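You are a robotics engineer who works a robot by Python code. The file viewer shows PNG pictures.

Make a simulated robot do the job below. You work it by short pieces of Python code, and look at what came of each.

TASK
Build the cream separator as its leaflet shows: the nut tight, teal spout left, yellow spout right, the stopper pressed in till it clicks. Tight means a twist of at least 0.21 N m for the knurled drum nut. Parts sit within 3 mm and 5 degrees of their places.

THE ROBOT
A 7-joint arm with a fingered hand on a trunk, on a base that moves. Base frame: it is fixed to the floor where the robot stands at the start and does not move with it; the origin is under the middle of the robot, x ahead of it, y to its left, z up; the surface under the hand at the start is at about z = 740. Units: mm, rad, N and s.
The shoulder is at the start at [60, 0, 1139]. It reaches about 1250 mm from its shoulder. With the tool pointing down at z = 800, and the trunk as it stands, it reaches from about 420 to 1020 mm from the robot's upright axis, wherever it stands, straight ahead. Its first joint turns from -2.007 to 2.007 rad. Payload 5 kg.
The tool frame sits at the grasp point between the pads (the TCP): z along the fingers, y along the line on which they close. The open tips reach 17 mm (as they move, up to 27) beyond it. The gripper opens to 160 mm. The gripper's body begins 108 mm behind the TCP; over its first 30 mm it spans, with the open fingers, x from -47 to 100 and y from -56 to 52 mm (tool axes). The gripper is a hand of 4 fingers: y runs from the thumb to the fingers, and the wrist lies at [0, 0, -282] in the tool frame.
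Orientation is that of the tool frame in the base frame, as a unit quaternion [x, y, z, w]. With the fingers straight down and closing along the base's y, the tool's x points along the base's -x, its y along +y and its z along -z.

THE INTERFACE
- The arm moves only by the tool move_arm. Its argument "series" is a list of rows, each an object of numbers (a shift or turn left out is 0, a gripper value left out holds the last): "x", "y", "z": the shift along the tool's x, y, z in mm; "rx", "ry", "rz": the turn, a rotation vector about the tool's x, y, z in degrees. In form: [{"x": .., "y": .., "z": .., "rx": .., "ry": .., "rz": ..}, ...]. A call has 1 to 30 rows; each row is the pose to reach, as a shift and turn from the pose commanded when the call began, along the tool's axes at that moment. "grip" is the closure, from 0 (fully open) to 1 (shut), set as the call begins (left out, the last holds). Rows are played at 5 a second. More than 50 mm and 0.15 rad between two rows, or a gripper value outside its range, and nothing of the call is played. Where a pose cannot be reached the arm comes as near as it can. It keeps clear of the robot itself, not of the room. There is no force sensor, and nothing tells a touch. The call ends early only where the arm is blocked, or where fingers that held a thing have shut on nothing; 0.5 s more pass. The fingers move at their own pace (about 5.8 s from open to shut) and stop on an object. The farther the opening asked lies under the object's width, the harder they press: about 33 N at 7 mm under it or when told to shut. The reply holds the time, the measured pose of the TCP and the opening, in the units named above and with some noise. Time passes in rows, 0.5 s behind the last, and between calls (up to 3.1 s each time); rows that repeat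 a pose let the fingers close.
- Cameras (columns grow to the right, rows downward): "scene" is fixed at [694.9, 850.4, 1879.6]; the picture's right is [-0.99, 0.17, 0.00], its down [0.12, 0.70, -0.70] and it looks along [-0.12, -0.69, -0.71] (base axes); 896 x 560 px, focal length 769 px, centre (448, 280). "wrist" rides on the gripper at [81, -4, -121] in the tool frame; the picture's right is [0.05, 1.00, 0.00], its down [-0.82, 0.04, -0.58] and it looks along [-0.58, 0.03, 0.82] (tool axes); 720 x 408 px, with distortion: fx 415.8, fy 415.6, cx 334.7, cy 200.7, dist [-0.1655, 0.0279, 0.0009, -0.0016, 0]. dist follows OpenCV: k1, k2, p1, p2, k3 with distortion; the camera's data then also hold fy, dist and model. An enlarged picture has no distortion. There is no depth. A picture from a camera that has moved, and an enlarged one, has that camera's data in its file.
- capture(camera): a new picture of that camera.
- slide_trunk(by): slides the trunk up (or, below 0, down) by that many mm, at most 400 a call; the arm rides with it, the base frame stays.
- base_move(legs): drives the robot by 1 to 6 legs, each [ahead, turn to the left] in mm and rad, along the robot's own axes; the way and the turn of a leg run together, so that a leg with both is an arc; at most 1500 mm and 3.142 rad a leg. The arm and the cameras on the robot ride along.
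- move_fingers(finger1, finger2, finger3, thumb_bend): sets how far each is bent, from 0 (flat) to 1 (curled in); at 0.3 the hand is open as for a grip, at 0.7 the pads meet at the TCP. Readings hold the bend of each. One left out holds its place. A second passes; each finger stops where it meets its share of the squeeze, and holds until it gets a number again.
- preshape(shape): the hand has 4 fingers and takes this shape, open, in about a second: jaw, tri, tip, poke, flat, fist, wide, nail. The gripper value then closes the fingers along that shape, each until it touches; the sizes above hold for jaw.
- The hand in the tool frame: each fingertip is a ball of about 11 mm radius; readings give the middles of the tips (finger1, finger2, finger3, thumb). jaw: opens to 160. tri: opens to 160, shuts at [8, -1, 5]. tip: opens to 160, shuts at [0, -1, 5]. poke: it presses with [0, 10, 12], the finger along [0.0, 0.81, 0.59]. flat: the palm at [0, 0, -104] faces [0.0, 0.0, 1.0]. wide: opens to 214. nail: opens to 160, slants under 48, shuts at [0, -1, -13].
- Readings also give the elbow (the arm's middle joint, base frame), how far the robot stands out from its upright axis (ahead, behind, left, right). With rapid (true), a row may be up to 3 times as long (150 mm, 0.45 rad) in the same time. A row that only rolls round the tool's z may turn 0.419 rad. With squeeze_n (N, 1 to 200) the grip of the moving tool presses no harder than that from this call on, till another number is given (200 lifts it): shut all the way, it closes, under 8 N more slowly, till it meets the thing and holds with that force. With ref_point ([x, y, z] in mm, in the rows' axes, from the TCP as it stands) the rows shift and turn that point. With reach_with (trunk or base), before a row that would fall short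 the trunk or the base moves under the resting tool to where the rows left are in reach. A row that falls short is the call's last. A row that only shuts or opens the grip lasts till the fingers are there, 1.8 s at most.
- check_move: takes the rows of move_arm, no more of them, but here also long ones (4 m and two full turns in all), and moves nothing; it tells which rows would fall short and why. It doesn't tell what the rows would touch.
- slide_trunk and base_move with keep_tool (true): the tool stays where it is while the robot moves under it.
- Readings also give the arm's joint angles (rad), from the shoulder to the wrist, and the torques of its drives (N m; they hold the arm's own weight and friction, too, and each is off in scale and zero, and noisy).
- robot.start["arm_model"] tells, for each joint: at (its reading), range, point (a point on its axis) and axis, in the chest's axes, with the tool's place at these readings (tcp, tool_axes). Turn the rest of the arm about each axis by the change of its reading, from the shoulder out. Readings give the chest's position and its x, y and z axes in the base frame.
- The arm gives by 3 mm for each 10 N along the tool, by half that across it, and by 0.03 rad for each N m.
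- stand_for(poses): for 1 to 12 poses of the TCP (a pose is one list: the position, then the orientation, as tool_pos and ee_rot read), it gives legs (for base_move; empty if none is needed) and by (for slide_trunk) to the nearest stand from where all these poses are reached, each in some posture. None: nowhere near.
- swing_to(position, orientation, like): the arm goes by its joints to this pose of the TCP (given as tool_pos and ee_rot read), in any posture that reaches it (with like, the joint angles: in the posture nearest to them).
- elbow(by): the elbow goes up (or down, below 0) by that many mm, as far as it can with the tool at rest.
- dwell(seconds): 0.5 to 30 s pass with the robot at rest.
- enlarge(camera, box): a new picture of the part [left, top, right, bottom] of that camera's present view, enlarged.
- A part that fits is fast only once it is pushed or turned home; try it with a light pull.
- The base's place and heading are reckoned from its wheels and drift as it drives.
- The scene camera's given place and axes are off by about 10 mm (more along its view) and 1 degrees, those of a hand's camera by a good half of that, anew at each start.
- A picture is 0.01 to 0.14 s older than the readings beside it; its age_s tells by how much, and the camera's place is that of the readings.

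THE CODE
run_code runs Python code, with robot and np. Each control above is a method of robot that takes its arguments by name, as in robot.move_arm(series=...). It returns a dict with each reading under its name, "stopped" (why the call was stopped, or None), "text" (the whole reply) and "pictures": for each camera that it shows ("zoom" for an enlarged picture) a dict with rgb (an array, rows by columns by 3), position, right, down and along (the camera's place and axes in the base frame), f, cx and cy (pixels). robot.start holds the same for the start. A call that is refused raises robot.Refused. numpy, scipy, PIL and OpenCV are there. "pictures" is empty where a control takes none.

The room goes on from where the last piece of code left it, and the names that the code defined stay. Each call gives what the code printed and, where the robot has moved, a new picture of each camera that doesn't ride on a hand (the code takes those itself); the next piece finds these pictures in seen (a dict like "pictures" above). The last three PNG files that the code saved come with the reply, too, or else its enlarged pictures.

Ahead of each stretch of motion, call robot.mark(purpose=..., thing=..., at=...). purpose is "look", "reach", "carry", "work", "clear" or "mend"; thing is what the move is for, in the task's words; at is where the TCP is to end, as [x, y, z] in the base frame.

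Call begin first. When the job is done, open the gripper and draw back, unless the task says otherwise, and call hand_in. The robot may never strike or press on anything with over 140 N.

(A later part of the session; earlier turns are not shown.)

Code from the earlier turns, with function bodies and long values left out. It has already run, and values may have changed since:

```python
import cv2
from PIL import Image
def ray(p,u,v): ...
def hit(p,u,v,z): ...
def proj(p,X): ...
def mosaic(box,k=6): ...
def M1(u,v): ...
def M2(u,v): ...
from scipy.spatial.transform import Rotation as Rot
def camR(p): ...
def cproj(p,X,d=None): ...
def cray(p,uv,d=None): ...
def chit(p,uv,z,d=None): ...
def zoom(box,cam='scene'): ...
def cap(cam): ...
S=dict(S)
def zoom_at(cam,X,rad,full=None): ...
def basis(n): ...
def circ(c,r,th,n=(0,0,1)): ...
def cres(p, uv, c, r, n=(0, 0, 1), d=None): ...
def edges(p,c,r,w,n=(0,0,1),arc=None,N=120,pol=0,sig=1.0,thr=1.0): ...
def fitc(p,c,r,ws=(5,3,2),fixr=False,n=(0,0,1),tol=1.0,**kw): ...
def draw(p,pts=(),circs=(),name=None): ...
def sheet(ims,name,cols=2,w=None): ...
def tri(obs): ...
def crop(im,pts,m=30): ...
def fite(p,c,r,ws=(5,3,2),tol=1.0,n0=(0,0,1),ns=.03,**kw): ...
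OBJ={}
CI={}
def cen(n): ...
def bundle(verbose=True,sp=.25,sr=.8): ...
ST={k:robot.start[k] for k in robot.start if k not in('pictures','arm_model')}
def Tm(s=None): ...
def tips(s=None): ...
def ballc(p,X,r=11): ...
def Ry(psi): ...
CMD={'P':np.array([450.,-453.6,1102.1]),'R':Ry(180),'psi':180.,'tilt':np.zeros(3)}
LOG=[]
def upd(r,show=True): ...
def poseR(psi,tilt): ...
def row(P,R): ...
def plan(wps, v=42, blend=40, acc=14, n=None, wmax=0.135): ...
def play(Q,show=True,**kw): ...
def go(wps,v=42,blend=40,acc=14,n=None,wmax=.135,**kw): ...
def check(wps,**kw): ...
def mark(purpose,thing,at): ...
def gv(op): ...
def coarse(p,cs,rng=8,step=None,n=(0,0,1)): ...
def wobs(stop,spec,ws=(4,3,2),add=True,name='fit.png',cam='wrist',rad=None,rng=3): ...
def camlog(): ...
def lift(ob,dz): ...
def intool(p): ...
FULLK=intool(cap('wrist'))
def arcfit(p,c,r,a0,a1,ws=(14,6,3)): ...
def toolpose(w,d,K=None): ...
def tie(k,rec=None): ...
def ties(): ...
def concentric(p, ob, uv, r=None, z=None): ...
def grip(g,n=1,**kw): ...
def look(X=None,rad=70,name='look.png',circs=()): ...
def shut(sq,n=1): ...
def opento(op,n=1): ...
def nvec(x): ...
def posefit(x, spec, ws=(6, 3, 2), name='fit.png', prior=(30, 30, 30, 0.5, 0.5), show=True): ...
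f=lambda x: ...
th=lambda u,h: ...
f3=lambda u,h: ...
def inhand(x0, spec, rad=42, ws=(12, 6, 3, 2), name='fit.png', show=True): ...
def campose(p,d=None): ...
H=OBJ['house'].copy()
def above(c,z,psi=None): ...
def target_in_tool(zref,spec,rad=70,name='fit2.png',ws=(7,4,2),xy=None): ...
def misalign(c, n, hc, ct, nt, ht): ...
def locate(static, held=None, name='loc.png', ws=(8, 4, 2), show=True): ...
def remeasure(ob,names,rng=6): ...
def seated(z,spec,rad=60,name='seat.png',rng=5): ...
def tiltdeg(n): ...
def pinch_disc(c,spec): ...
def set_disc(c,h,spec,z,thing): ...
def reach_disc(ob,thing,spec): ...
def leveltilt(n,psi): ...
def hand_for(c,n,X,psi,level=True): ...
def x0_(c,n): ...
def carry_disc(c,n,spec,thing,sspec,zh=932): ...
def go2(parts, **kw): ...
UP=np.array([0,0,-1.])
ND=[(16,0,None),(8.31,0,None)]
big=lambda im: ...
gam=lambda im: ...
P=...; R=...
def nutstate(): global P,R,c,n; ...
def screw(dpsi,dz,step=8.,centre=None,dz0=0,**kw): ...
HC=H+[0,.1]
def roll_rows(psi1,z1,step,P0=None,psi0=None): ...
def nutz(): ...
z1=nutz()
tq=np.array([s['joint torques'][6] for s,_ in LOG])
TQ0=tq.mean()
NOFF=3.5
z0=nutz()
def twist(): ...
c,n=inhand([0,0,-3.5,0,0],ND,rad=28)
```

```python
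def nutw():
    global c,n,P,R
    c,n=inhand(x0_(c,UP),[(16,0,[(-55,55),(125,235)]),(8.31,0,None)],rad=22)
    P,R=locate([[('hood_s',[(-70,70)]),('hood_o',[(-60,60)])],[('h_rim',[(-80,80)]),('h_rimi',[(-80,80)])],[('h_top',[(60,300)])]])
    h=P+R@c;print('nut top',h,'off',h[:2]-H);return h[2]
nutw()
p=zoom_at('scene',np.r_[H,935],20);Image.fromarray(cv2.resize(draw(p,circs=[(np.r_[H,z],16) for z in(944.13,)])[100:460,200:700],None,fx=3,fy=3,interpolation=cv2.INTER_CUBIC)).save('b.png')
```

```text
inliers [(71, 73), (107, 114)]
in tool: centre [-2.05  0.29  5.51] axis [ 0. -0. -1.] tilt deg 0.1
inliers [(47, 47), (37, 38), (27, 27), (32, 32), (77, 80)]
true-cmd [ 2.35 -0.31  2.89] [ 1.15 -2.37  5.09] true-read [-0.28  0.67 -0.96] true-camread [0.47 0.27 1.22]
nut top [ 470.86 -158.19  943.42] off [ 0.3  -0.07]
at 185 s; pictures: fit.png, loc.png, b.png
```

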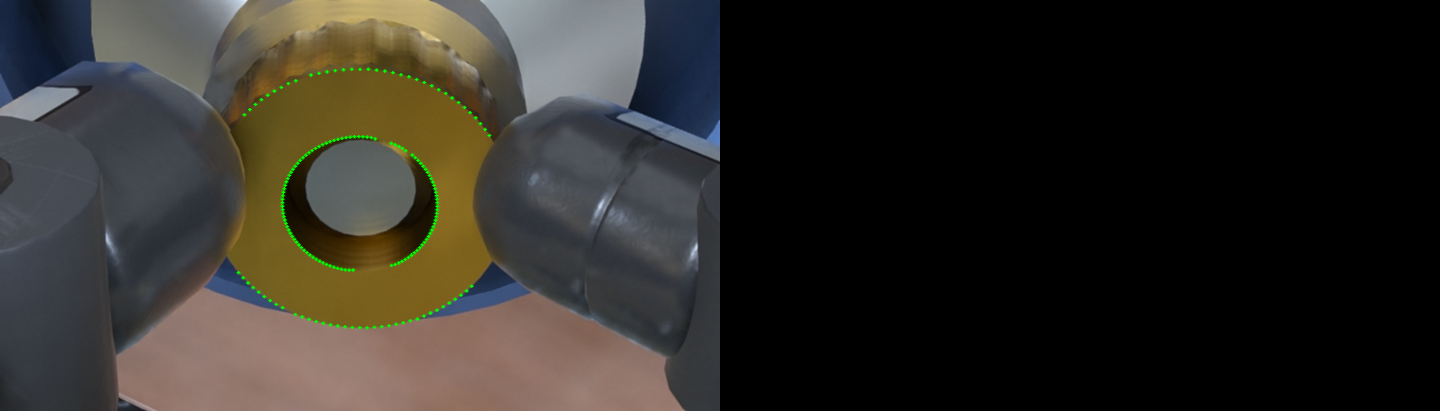

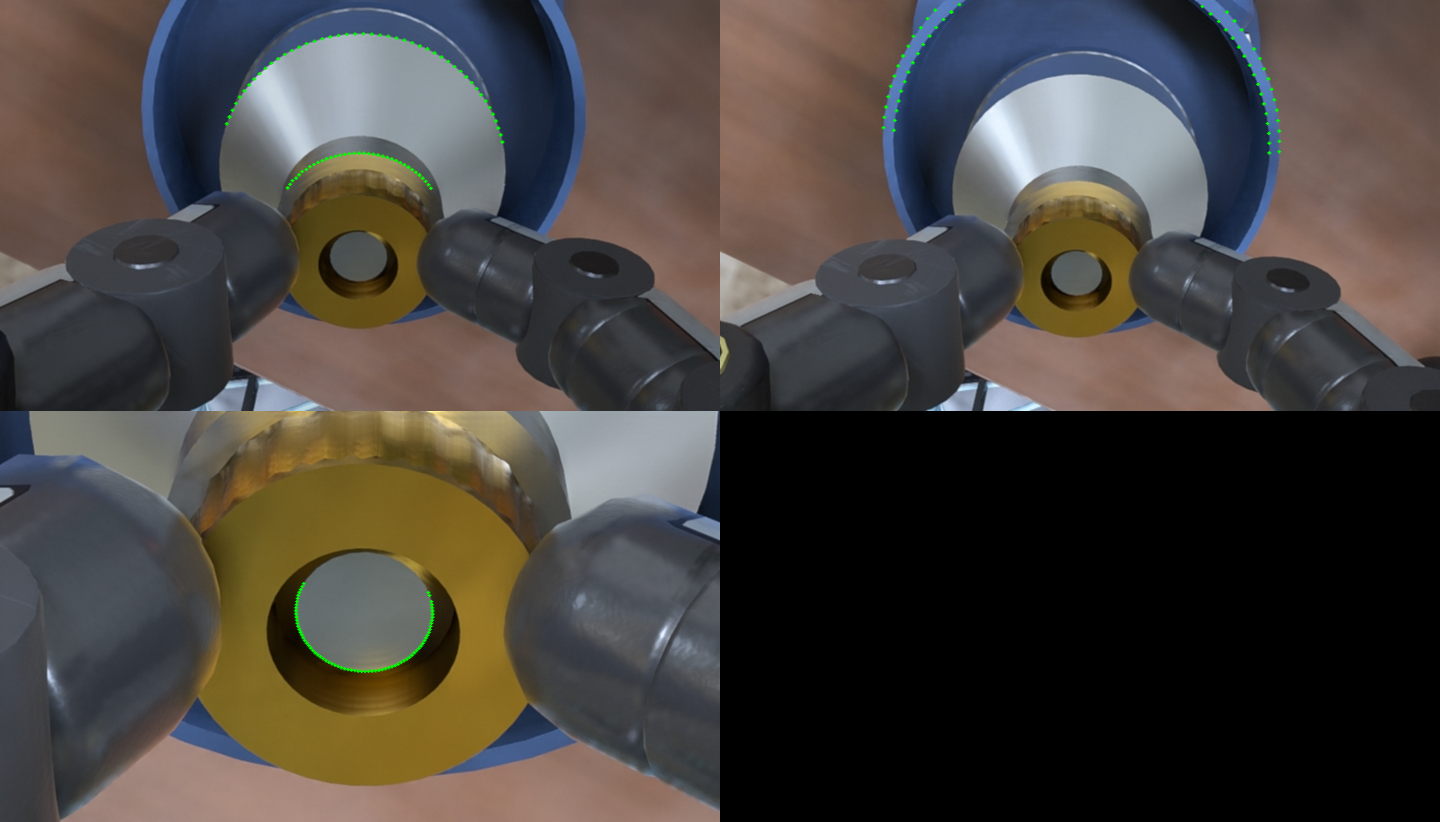

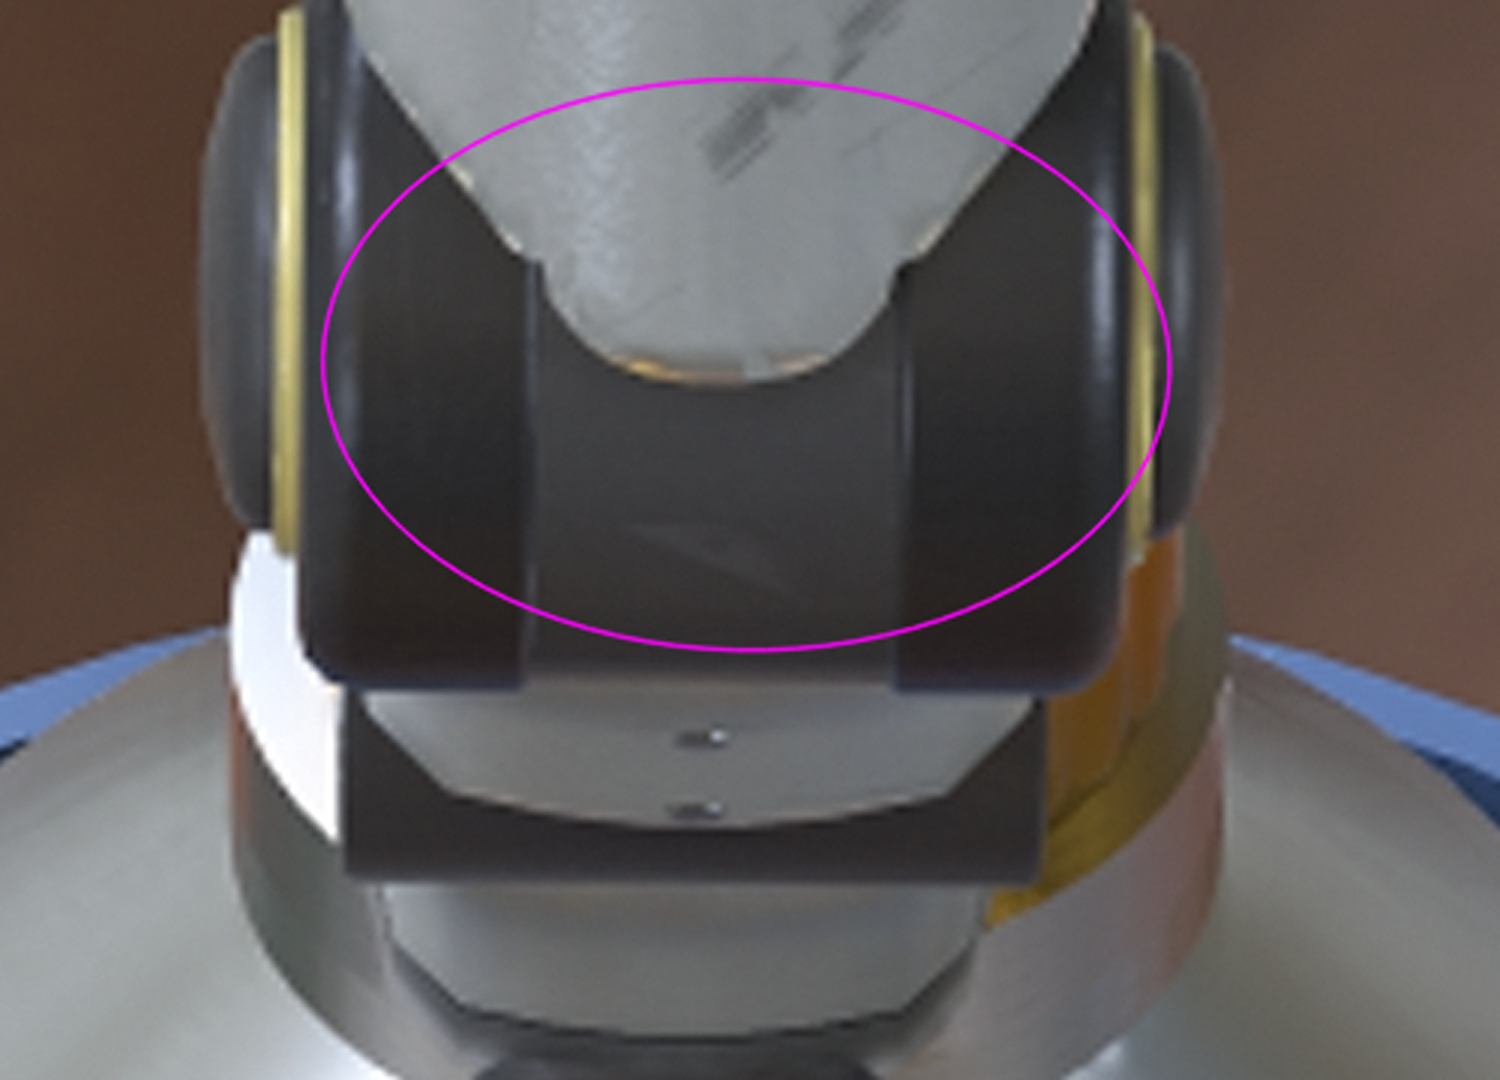

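```python
opento(42)
play(roll_rows(85,945.2,20));NOFF=2.2
z0=nutz();K0=zoom_at('scene',np.r_[H,937],20)
grip(gv(18),3,squeeze_n=200);twist()
c,n=inhand([0,0,-2.2,0,0],ND,rad=28);KW=[intool(zoom_at('wrist',[0,0,4],24,FULLK))];KS=[zoom_at('scene',np.r_[H,937],20)]
def turn(deg,rows=1):
    play(np.array([np.r_[CMD['P'],CMD['psi']-deg*(i+1)/rows,0,0,0] for i in range(rows)]));twist()
    KW.append(intool(zoom_at('wrist',[0,0,4],24,FULLK)));KS.append(zoom_at('scene',np.r_[H,937],20))
turn(5);turn(5)
sheet([k['rgb'] for k in KW]+[cv2.resize(k['rgb'][177:383,268:628],None,fx=2,fy=2,interpolation=cv2.INTER_CUBIC) for k in KS],'b.png',3,w=640)
```

```text
t 187.0 pos [ 471.9 -157.7  945.2] err [ 1.33  0.32 -0.85] rot err mrad [-4.19 -1.57  3.14] open 44.2 stopped None
   q [0.239, 0.272, -0.14, 2.356, 0.072, 0.515, 1.342] tq [-0.27, -23.34, 0.14, -10.05, 0.0, -0.13, -0.17] 
   tips [[29.5, 123.0, -13.3], [0.3, 31.1, 6.0], [-30.2, 122.3, -11.7], [-0.3, -34.1, 3.6]] bend [0.03, 0.6, 0.04, 0.59]
t 188.7 pos [ 470.2 -158.6  945.8] err [-0.37 -0.58  0.6 ] rot err mrad [-2.83  0.12  3.8 ] open 43.8 stopped None
   q [0.595, 0.284, 0.253, 2.356, -0.148, 0.515, -0.141] tq [-1.02, -22.31, 1.53, -9.76, 0.34, -0.1, -0.09] 
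   tips [[30.5, 124.2, -15.0], [0.3, 31.1, 6.0], [-30.6, 122.0, -12.7], [-0.3, -34.1, 3.6]] bend [0.02, 0.6, 0.02, 0.59]
inliers [(120, 120), (68, 68)]
if on the axis: z 943.10 side offset [-0.06  0.01] tilt deg [-0.18  0.02]
t 190.4 pos [ 471.1 -158.5  945.1] err [ 0.53 -0.48 -0.1 ] rot err mrad [-2.83  0.12  9.46] open 28.5 stopped None
   q [0.597, 0.284, 0.255, 2.356, -0.148, 0.513, -0.145] tq [-0.52, -24.63, 2.09, -10.58, 0.36, -0.11, 0.1] 
   tips [[29.7, 99.5, 0.6], [-0.3, 22.6, 5.6], [-29.6, 104.0, 0.1], [0.6, -24.9, 3.0]] bend [0.23, 0.65, 0.19, 0.63]
psi 85.0 torque 0.22 from give 0.32 [4.363, -3.84]
inliers [(97, 102), (120, 120)]
in tool: centre [ 0.5  -0.39  1.6 ] axis [ 0.01  0.   -1.  ] tilt deg 0.4
t 191.4 pos [ 471.  -158.5  945.2] err [ 0.43 -0.48  0.  ] rot err mrad [-0.25 -2.82 13.18] open 28.2 stopped None
   q [0.581, 0.283, 0.236, 2.358, -0.134, 0.508, -0.077] tq [-0.82, -25.2, 2.15, -11.13, 0.67, -0.48, 0.33] 
   tips [[29.9, 95.1, 4.9], [-0.3, 22.6, 5.6], [-29.6, 100.1, 3.5], [0.6, -24.9, 3.0]] bend [0.27, 0.65, 0.23, 0.63]
psi 80.0 torque 0.45 from give 0.44 [4.363, -4.014]
t 192.1 pos [ 471.  -158.1  945.4] err [ 0.43 -0.08  0.2 ] rot err mrad [-1.11 -8.41 15.19] open 28.4 stopped None
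   q [0.565, 0.279, 0.216, 2.36, -0.12, 0.504, -0.005] tq [-0.5, -25.6, 0.51, -12.19, 0.46, -0.53, 0.39] 
   tips [[29.9, 95.1, 4.9], [-0.2, 23.1, 4.4], [-29.6, 100.1, 3.5], [0.6, -24.9, 3.0]] bend [0.27, 0.64, 0.23, 0.63]
psi 75.0 torque 0.51 from give 0.51 [4.189, -4.014]
at 192 s; pictures: scene, seat.png, fit.png, b.png
```

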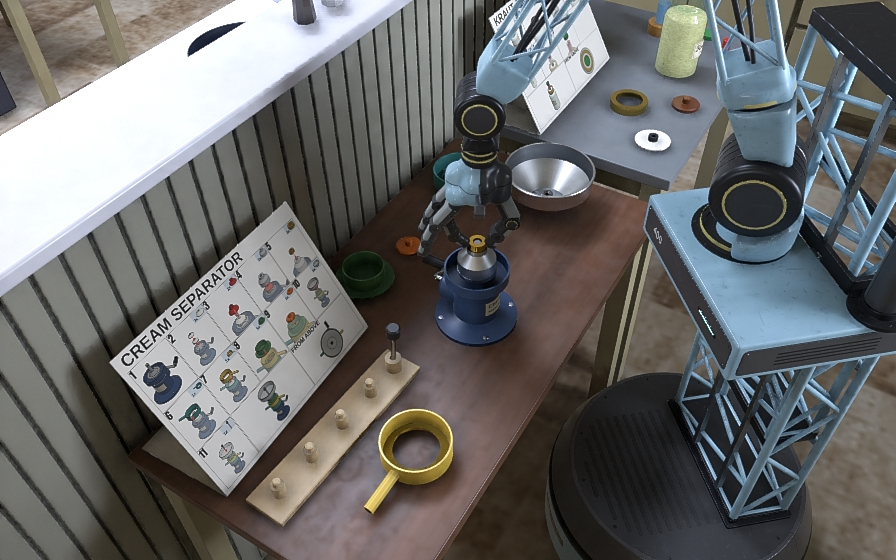

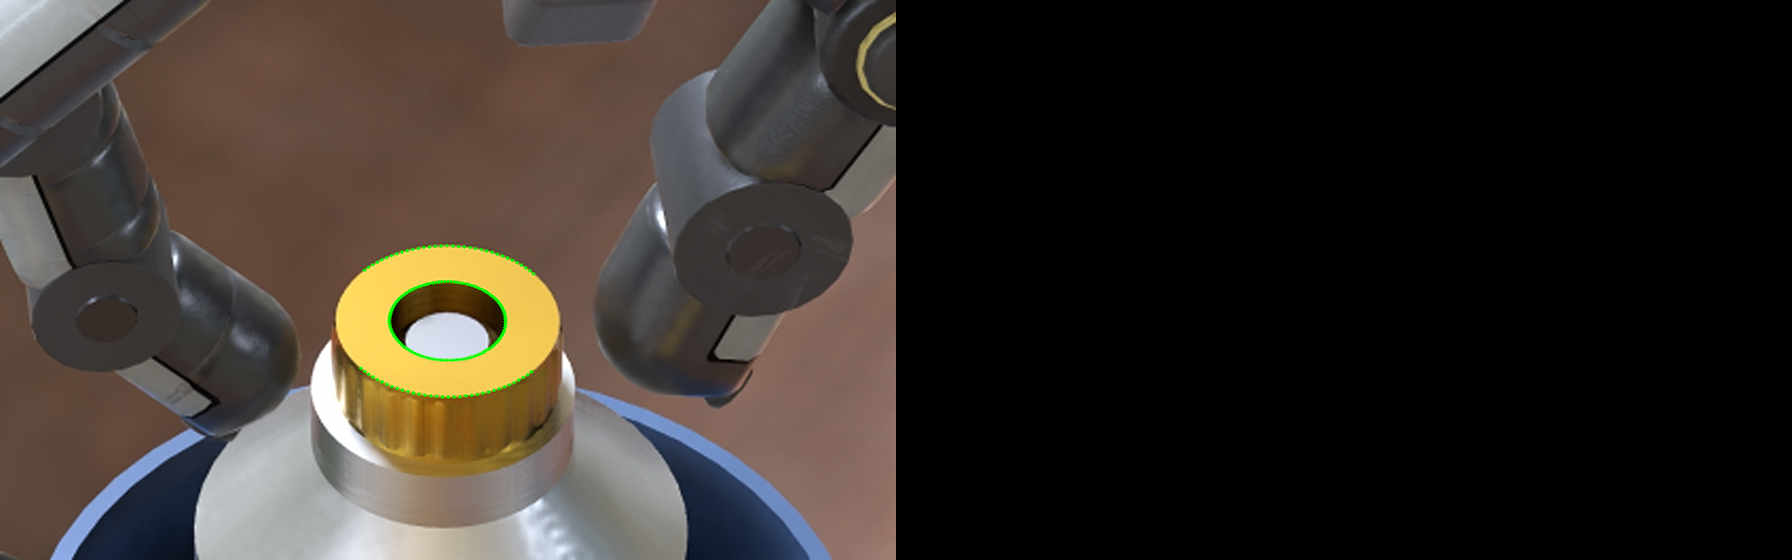

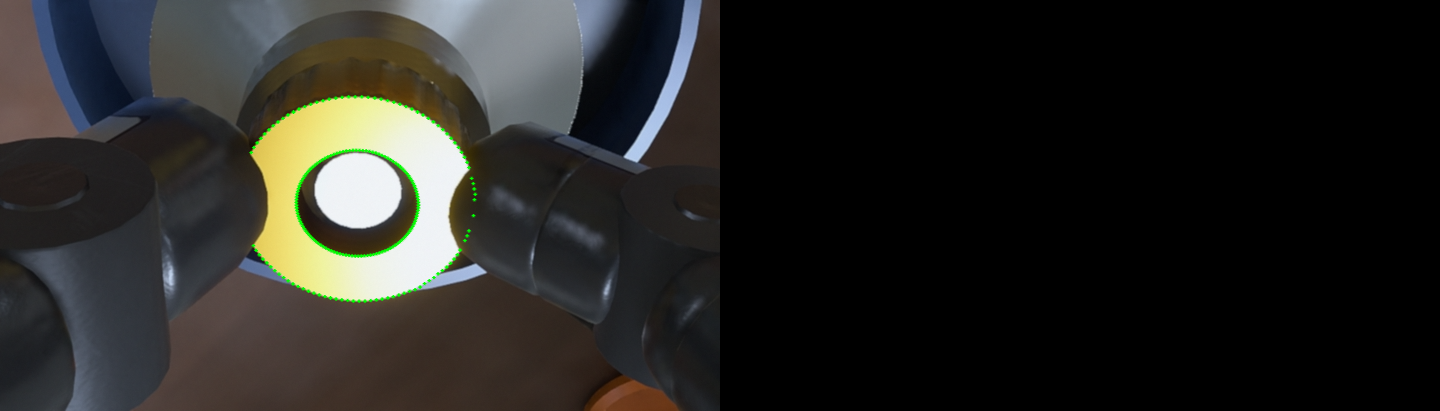

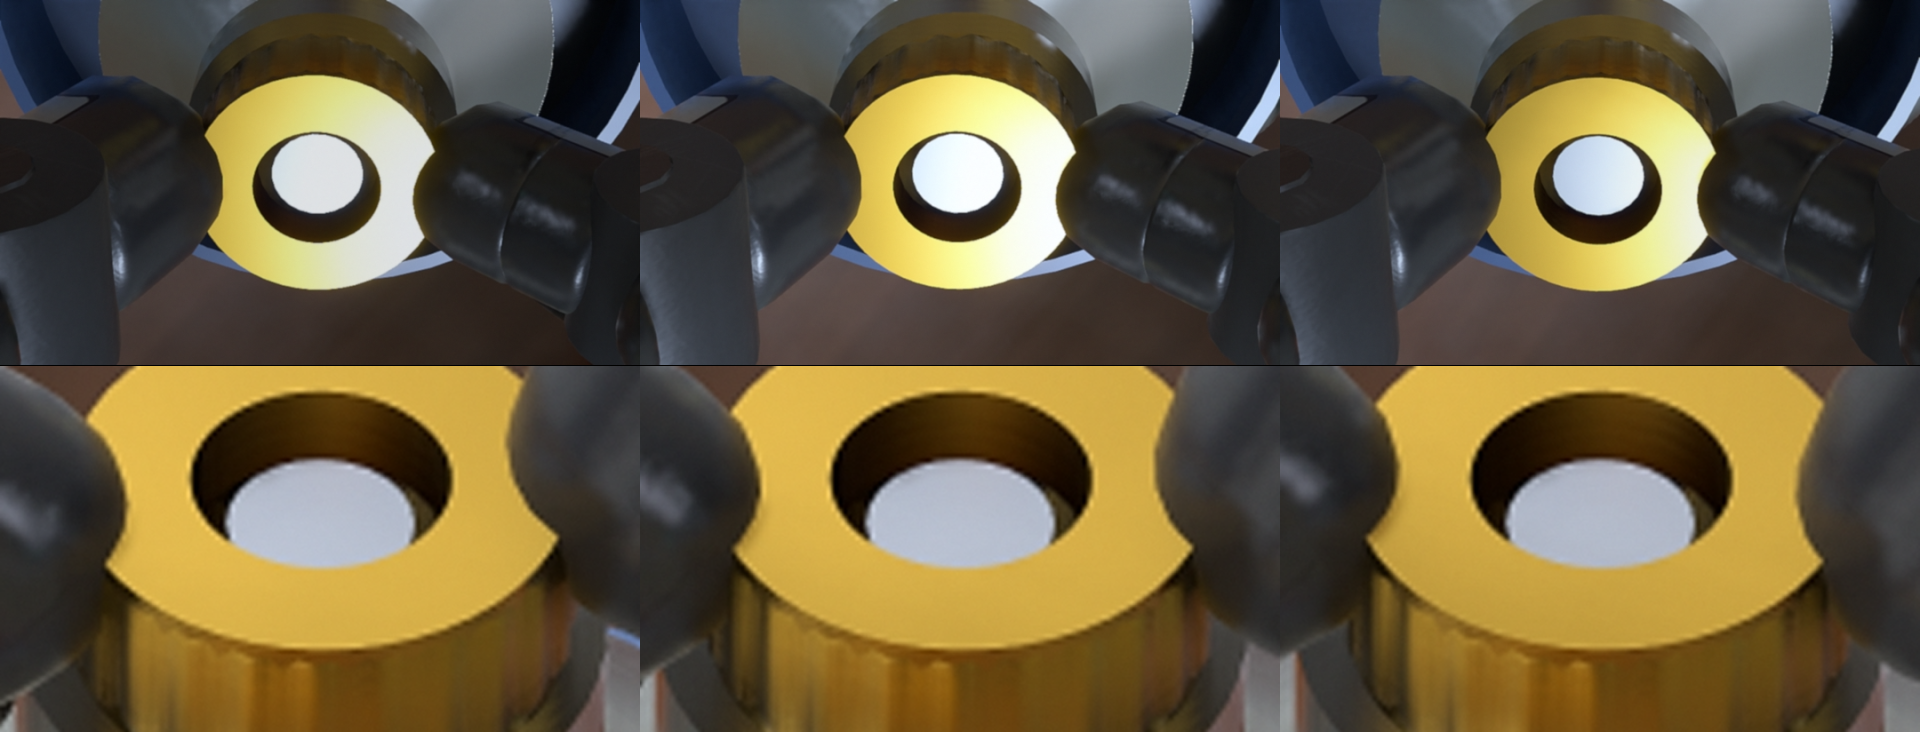

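```python
mark('clear','knurled drum nut',np.r_[HC,1000])
opento(44)
go([(np.r_[HC,995],80)],v=25,acc=10)
print(seated(943.1,[(8.31,0,None),(16,0,None)],rad=40,rng=2))
OBJ['nut']=H.copy();CI['nut_o']['z']=CI['nut_i']['z']=943.1
pt=zoom_at('scene',np.r_[OBJ['teal']+[-25,-35],770],85);py=zoom_at('scene',np.r_[OBJ['yel']+[20,35],765],95);ph=zoom_at('scene',np.r_[H+[20,-10],775],105)
for p,nm in[(pt,'a'),(py,'b'),(ph,'c')]:Image.fromarray(cv2.resize(gam(p['rgb']),None,fx=2,fy=2,interpolation=cv2.INTER_CUBIC)).save(nm+'.png')
```

```text
t 194.2 pos [ 471.  -158.8  946.2] err [ 0.43 -0.78  1.  ] rot err mrad [-1.96 -4.02  0.81] open 45.2 stopped None
   q [0.56, 0.279, 0.213, 2.358, -0.119, 0.51, 0.007] tq [-1.08, -23.87, 1.16, -10.01, 0.12, -0.08, -0.05] 
   tips [[29.5, 123.9, -15.1], [-0.3, 31.8, 6.5], [-29.7, 119.8, -9.9], [0.4, -35.6, 3.7]] bend [0.02, 0.59, 0.05, 0.59]
t 195.7 pos [ 470.4 -156.9  995.6] err [-0.17  1.12  0.6 ] rot err mrad [-1.53 -1.29 -5.25] open 45.2 stopped None
   q [0.592, 0.185, 0.246, 2.328, -0.079, 0.634, -0.108] tq [-1.09, -21.64, 1.26, -11.71, 0.22, -0.17, -0.15] 
   tips [[29.5, 123.9, -15.1], [-0.3, 31.8, 6.5], [-30.4, 125.0, -15.1], [0.4, -35.6, 3.7]] bend [0.02, 0.59, 0.01, 0.59]
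inliers [(120, 120), (120, 120)]
if on the axis: z 943.20 side offset [-0.05  0.01] tilt deg [-0.11  0.02]
943.1963504280766
at 196 s; pictures: scene, a.png, b.png, c.png
```

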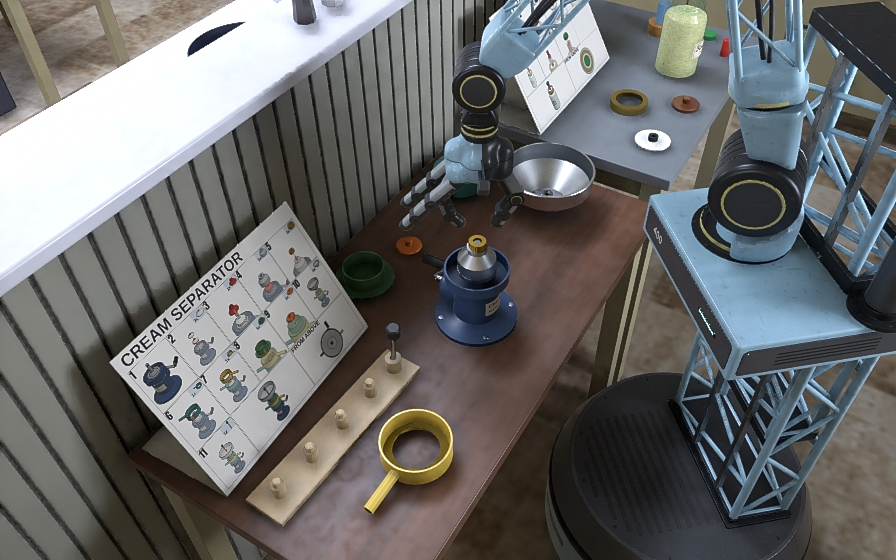

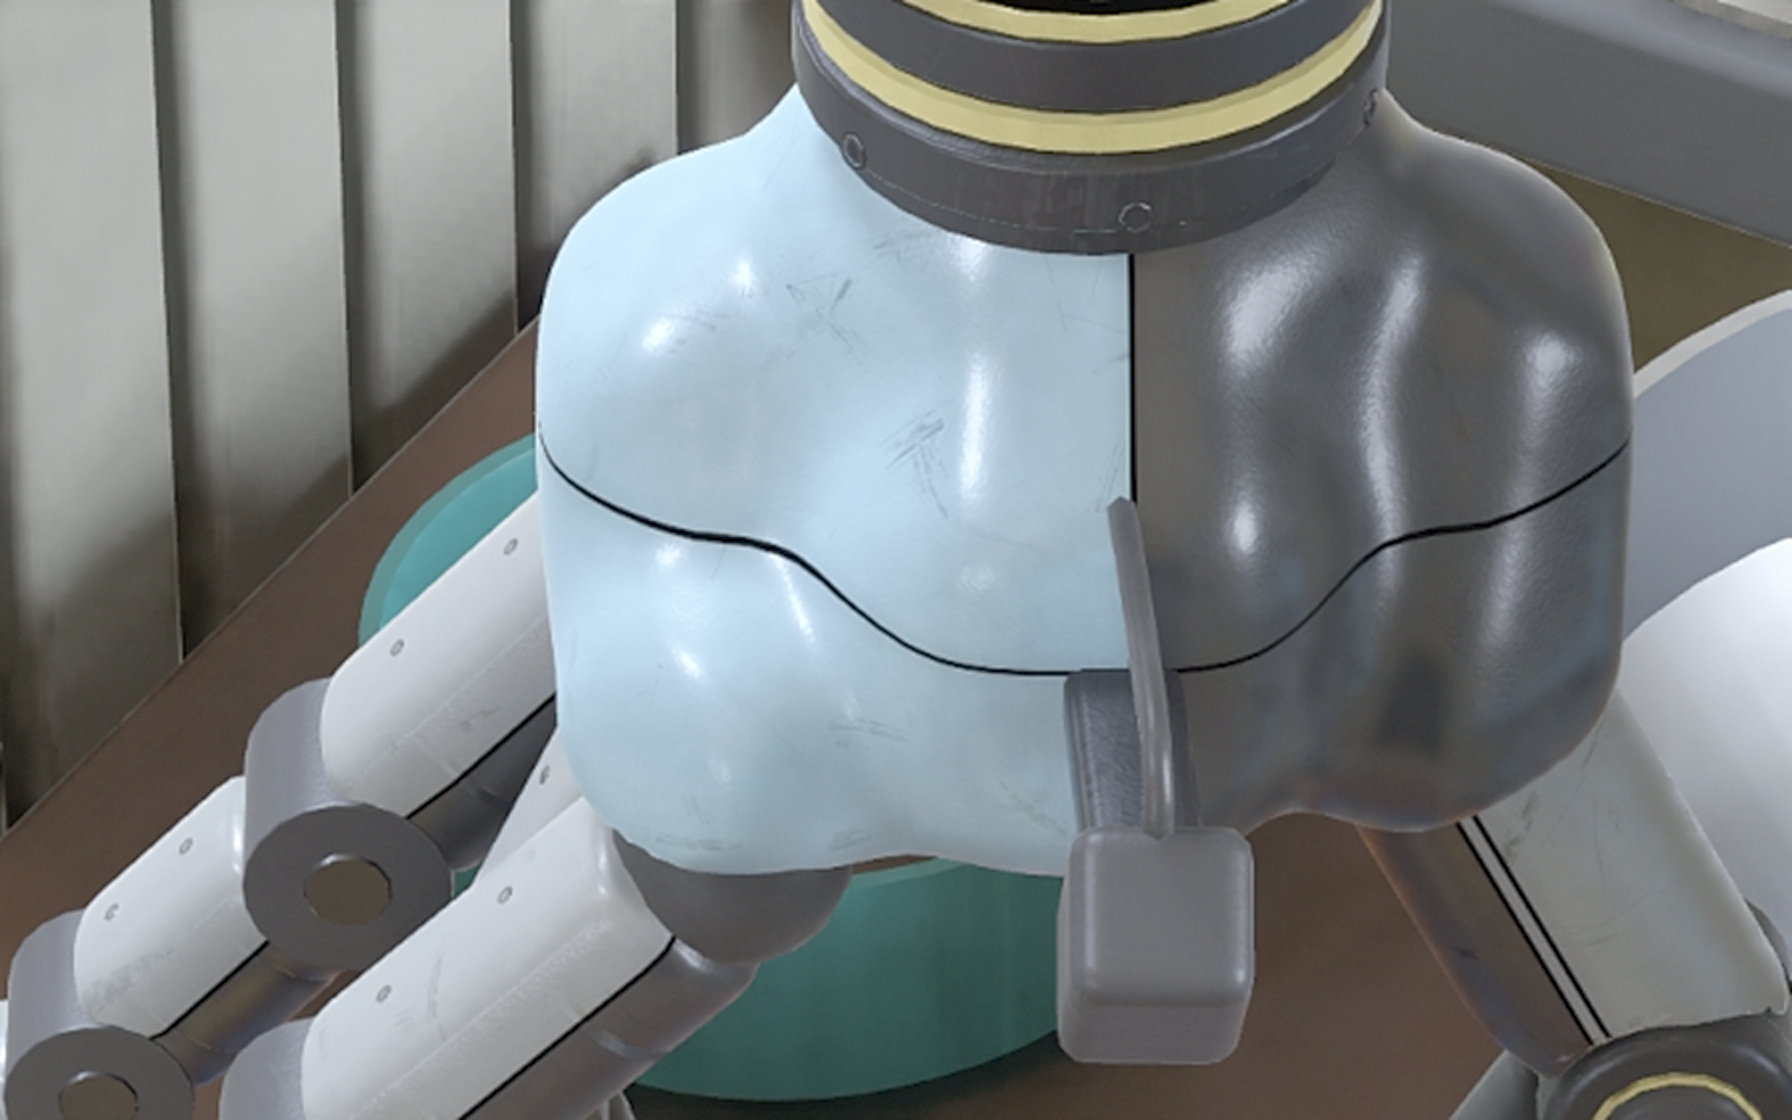

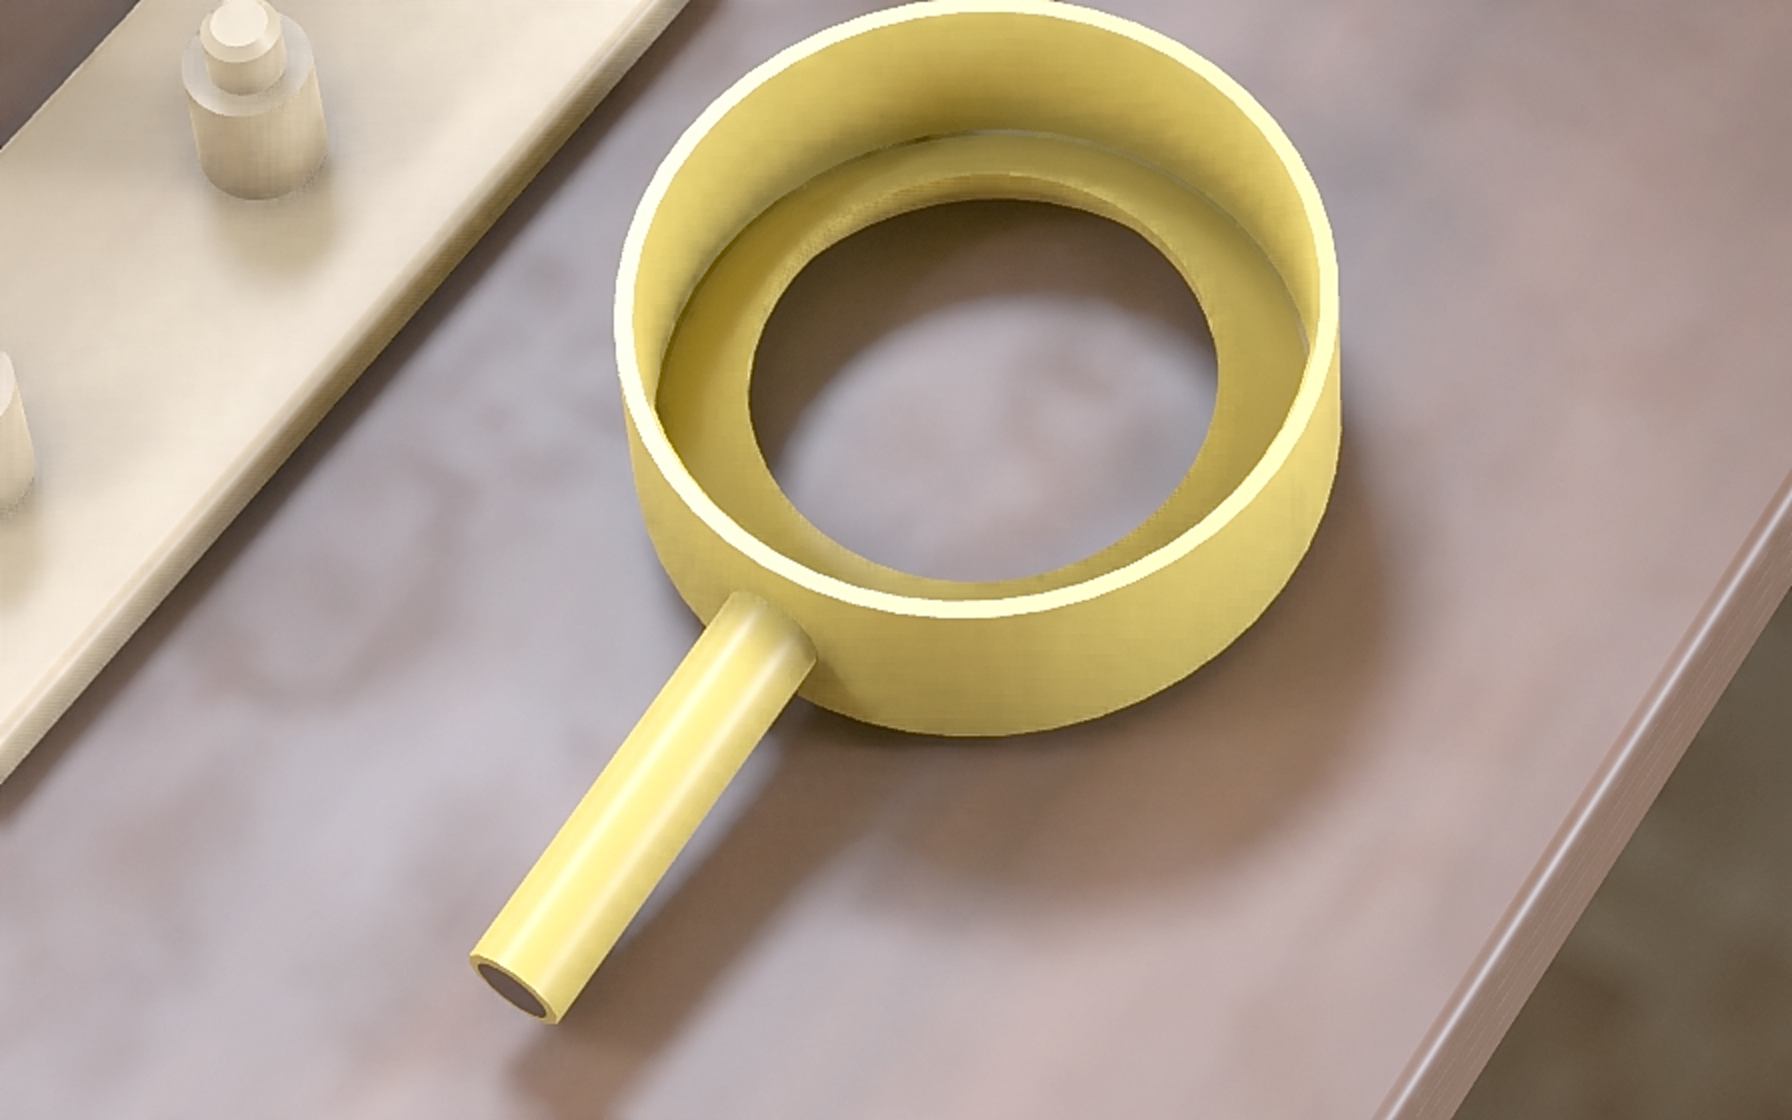

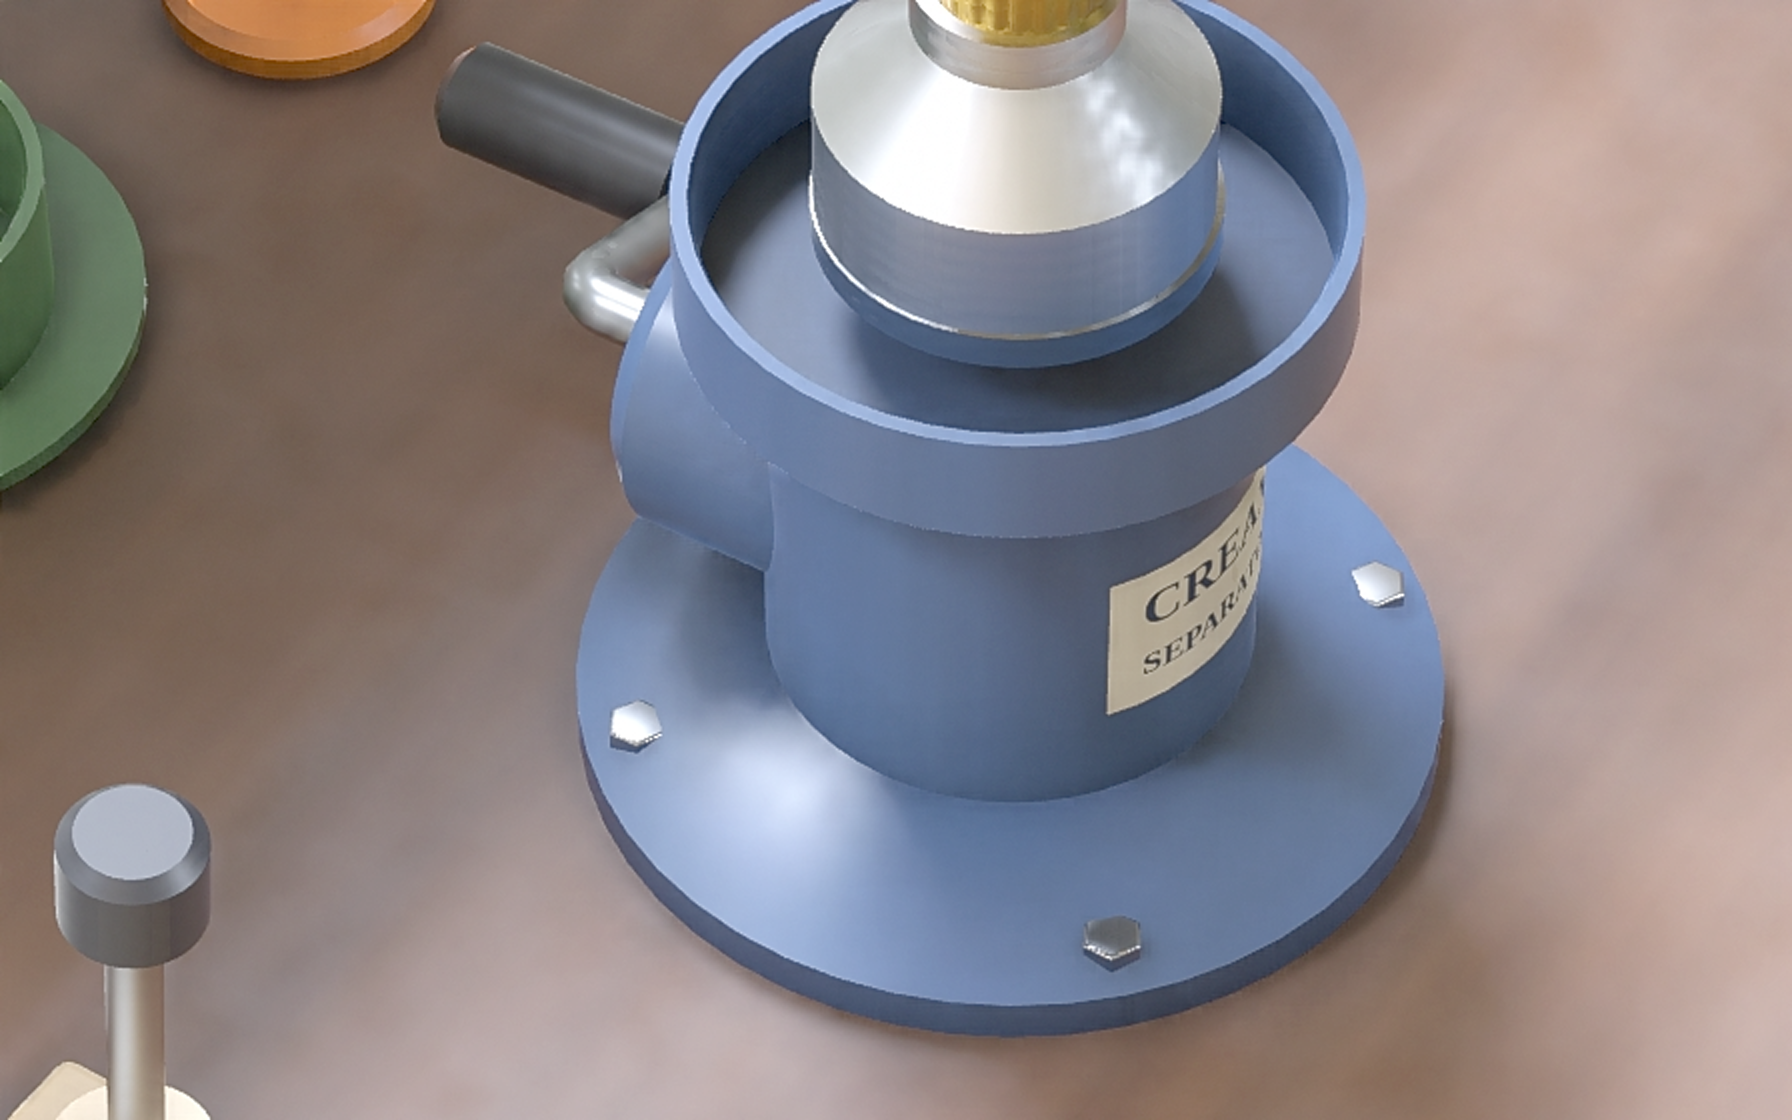

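```python
K1=zoom_at('scene',np.r_[H,937],20)
for _ in range(2):seated(943.0,[(8.31,0,None),(16,0,[(-50,50),(130,230)])],rad=40,rng=3.5)
sheet([cv2.resize(gam(k['rgb'][140:440,290:610]),None,fx=2,fy=2,interpolation=cv2.INTER_CUBIC) for k in (K0,KS[-1],K1)],'b.png',3)
B=chit(ph,np.array([(636,720),(1112,936),(1378,581)])/2,753);print(B,(B[0]+B[2])/2,[np.degrees(np.arctan2(*(b_[:2]-H)[::-1])) for b_ in B],np.degrees(np.arctan2(*(B[1]-B[2])[1::-1])),np.degrees(np.arctan2(*(B[0]-B[2])[1::-1]))+45)
print('yellow wall bottom',concentric(py,'yel',(490,368.5),62),'hole r',concentric(py,'yel',(374.5,195),z=757))
for nm,p,ob,uv in[('root',py,'yel',(775/2,632/2)),('end',py,'yel',(513/2,989/2)),('teal end',S,'teal',M1(946,111))]:
    for z in(755,760,765,770):
        q=chit(p,uv,z)[:2]-OBJ[ob];print(nm,z,'r %.1f angle %.1f'%(np.linalg.norm(q),np.degrees(np.arctan2(q[1],q[0]))))
```

```text
inliers [(120, 120), (68, 68)]
if on the axis: z 943.10 side offset [-0.06  0.01] tilt deg [-0.18  0.03]
inliers [(120, 120), (68, 68)]
if on the axis: z 943.10 side offset [-0.06  0.01] tilt deg [-0.18  0.03]
[[ 542.33 -157.21  753.  ]
 [ 465.89  -88.31  753.  ]
 [ 397.45 -165.33  753.  ]] [ 469.89 -161.27  753.  ] [np.float64(0.7261867477067243), np.float64(93.83420793543921), np.float64(-174.36859719129404)] 48.37667543312108 48.20758630056565
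yellow wall bottom (np.float64(748.2963342600199), np.float64(534.3093748537515)) hole r 40.92213327080789
root 755 r 57.1 angle 42.9
root 760 r 59.2 angle 45.0
root 765 r 61.4 angle 46.9
root 770 r 63.7 angle 48.7
end 755 r 133.6 angle 46.1
end 760 r 135.4 angle 47.0
end 765 r 137.3 angle 47.8
end 770 r 139.3 angle 48.6
teal end 755 r 139.3 angle -130.8
teal end 760 r 133.2 angle -132.2
teal end 765 r 127.1 angle -133.7
teal end 770 r 121.1 angle -135.4
at 196 s; pictures: seat.png, b.png
```

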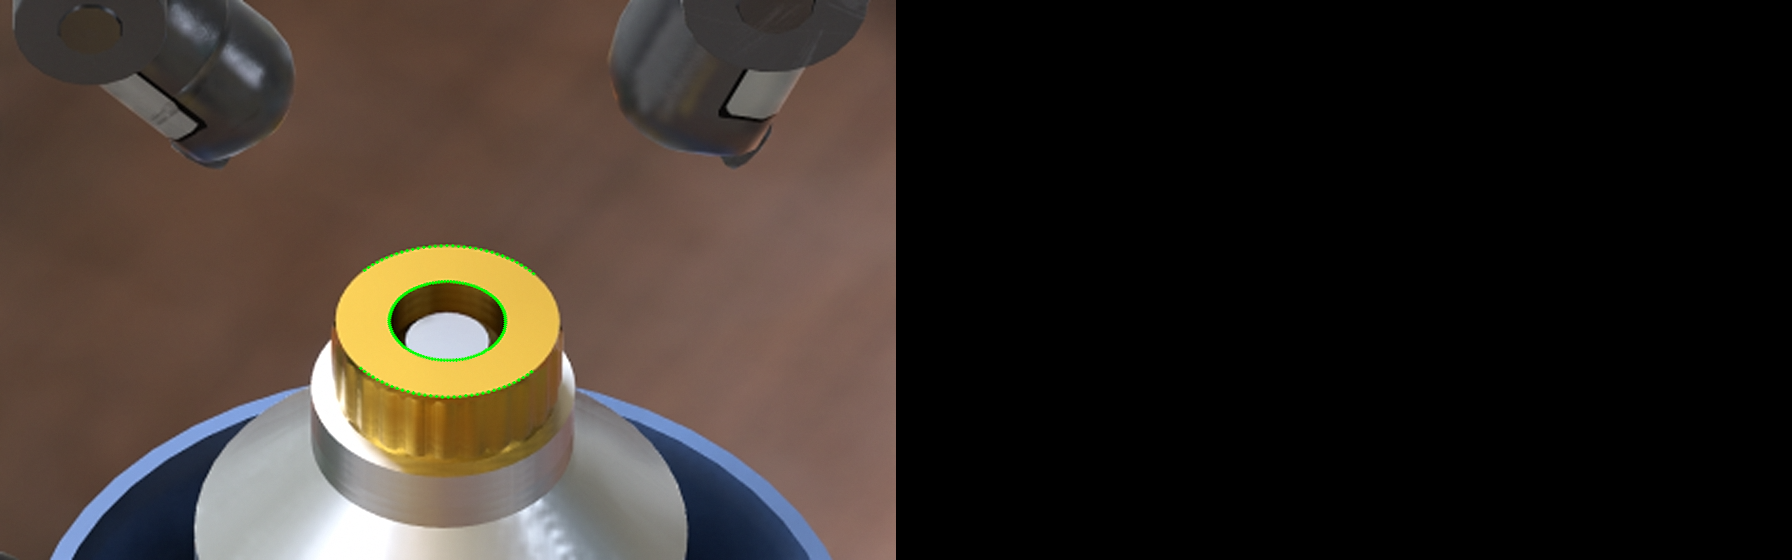

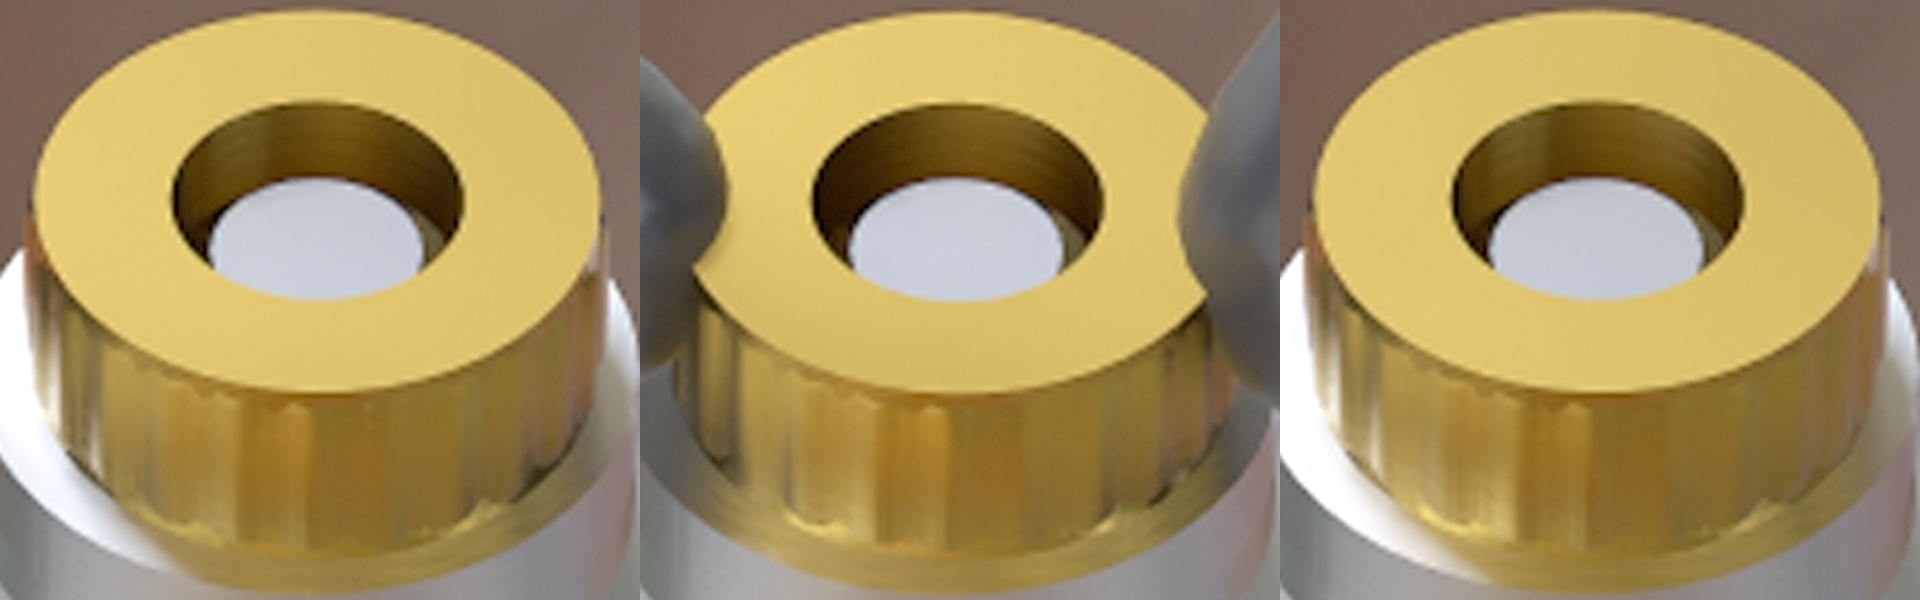

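```python
LEFT=48.3;TE=OBJ['teal'].copy()
mark('reach','teal spout',np.r_[TE,778])
upd(robot.preshape(shape='jaw'))
go([(np.r_[TE,945],90),(np.r_[TE,812],90)],v=38,blend=80,acc=7,grip=gv(140),squeeze_n=20)
RG=[(62,0,None),(58.82,0,None)]
c,n=inhand([0,0,-26,0,0],RG,rad=75,ws=(5,3,2));a,b=look(rad=130)
```

```text
t 196.6 pos [ 470.4 -157.   995.5] err [-0.17  1.02  0.5 ] rot err mrad [-4.35 -1.04  3.2 ] open 159.8 stopped None
   q [0.593, 0.185, 0.246, 2.328, -0.079, 0.634, -0.117] tq [-0.83, -21.2, 2.26, -11.22, 0.34, -0.14, 0.01] 
   tips [[30.3, 91.8, 6.0], [0.5, 88.7, 6.7], [-30.6, 92.3, 6.0], [0.2, -88.6, 6.2]] bend [0.29, 0.31, 0.29, 0.31]
t 201.1 pos [ 423.  -583.1  811.6] err [ 0.1  -0.28 -0.4 ] rot err mrad [-1.41  4.24 -5.66] open 139.6 stopped None
   q [1.093, 0.815, 0.108, 1.733, -0.141, 0.602, -0.897] tq [-0.01, -41.71, 1.96, -10.47, 0.07, -0.25, -0.17] 
   tips [[29.5, 81.8, 5.9], [-0.2, 81.2, 6.1], [-29.8, 81.1, 5.7], [0.4, -81.6, 4.1]] bend [0.35, 0.35, 0.35, 0.35]
inliers [(99, 99), (103, 103)]
in tool: centre [ 0.6   0.08 26.  ] axis [-0. -0. -1.] tilt deg 0.3
cam in read tool [  82.     -4.58 -122.2 ] [-2.43  4.91 -1.49] in cmd tool [  81.92   -3.5  -121.7 ] [1.8  3.49 4.17]
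at 201 s; pictures: scene, fit.png, look.png
```

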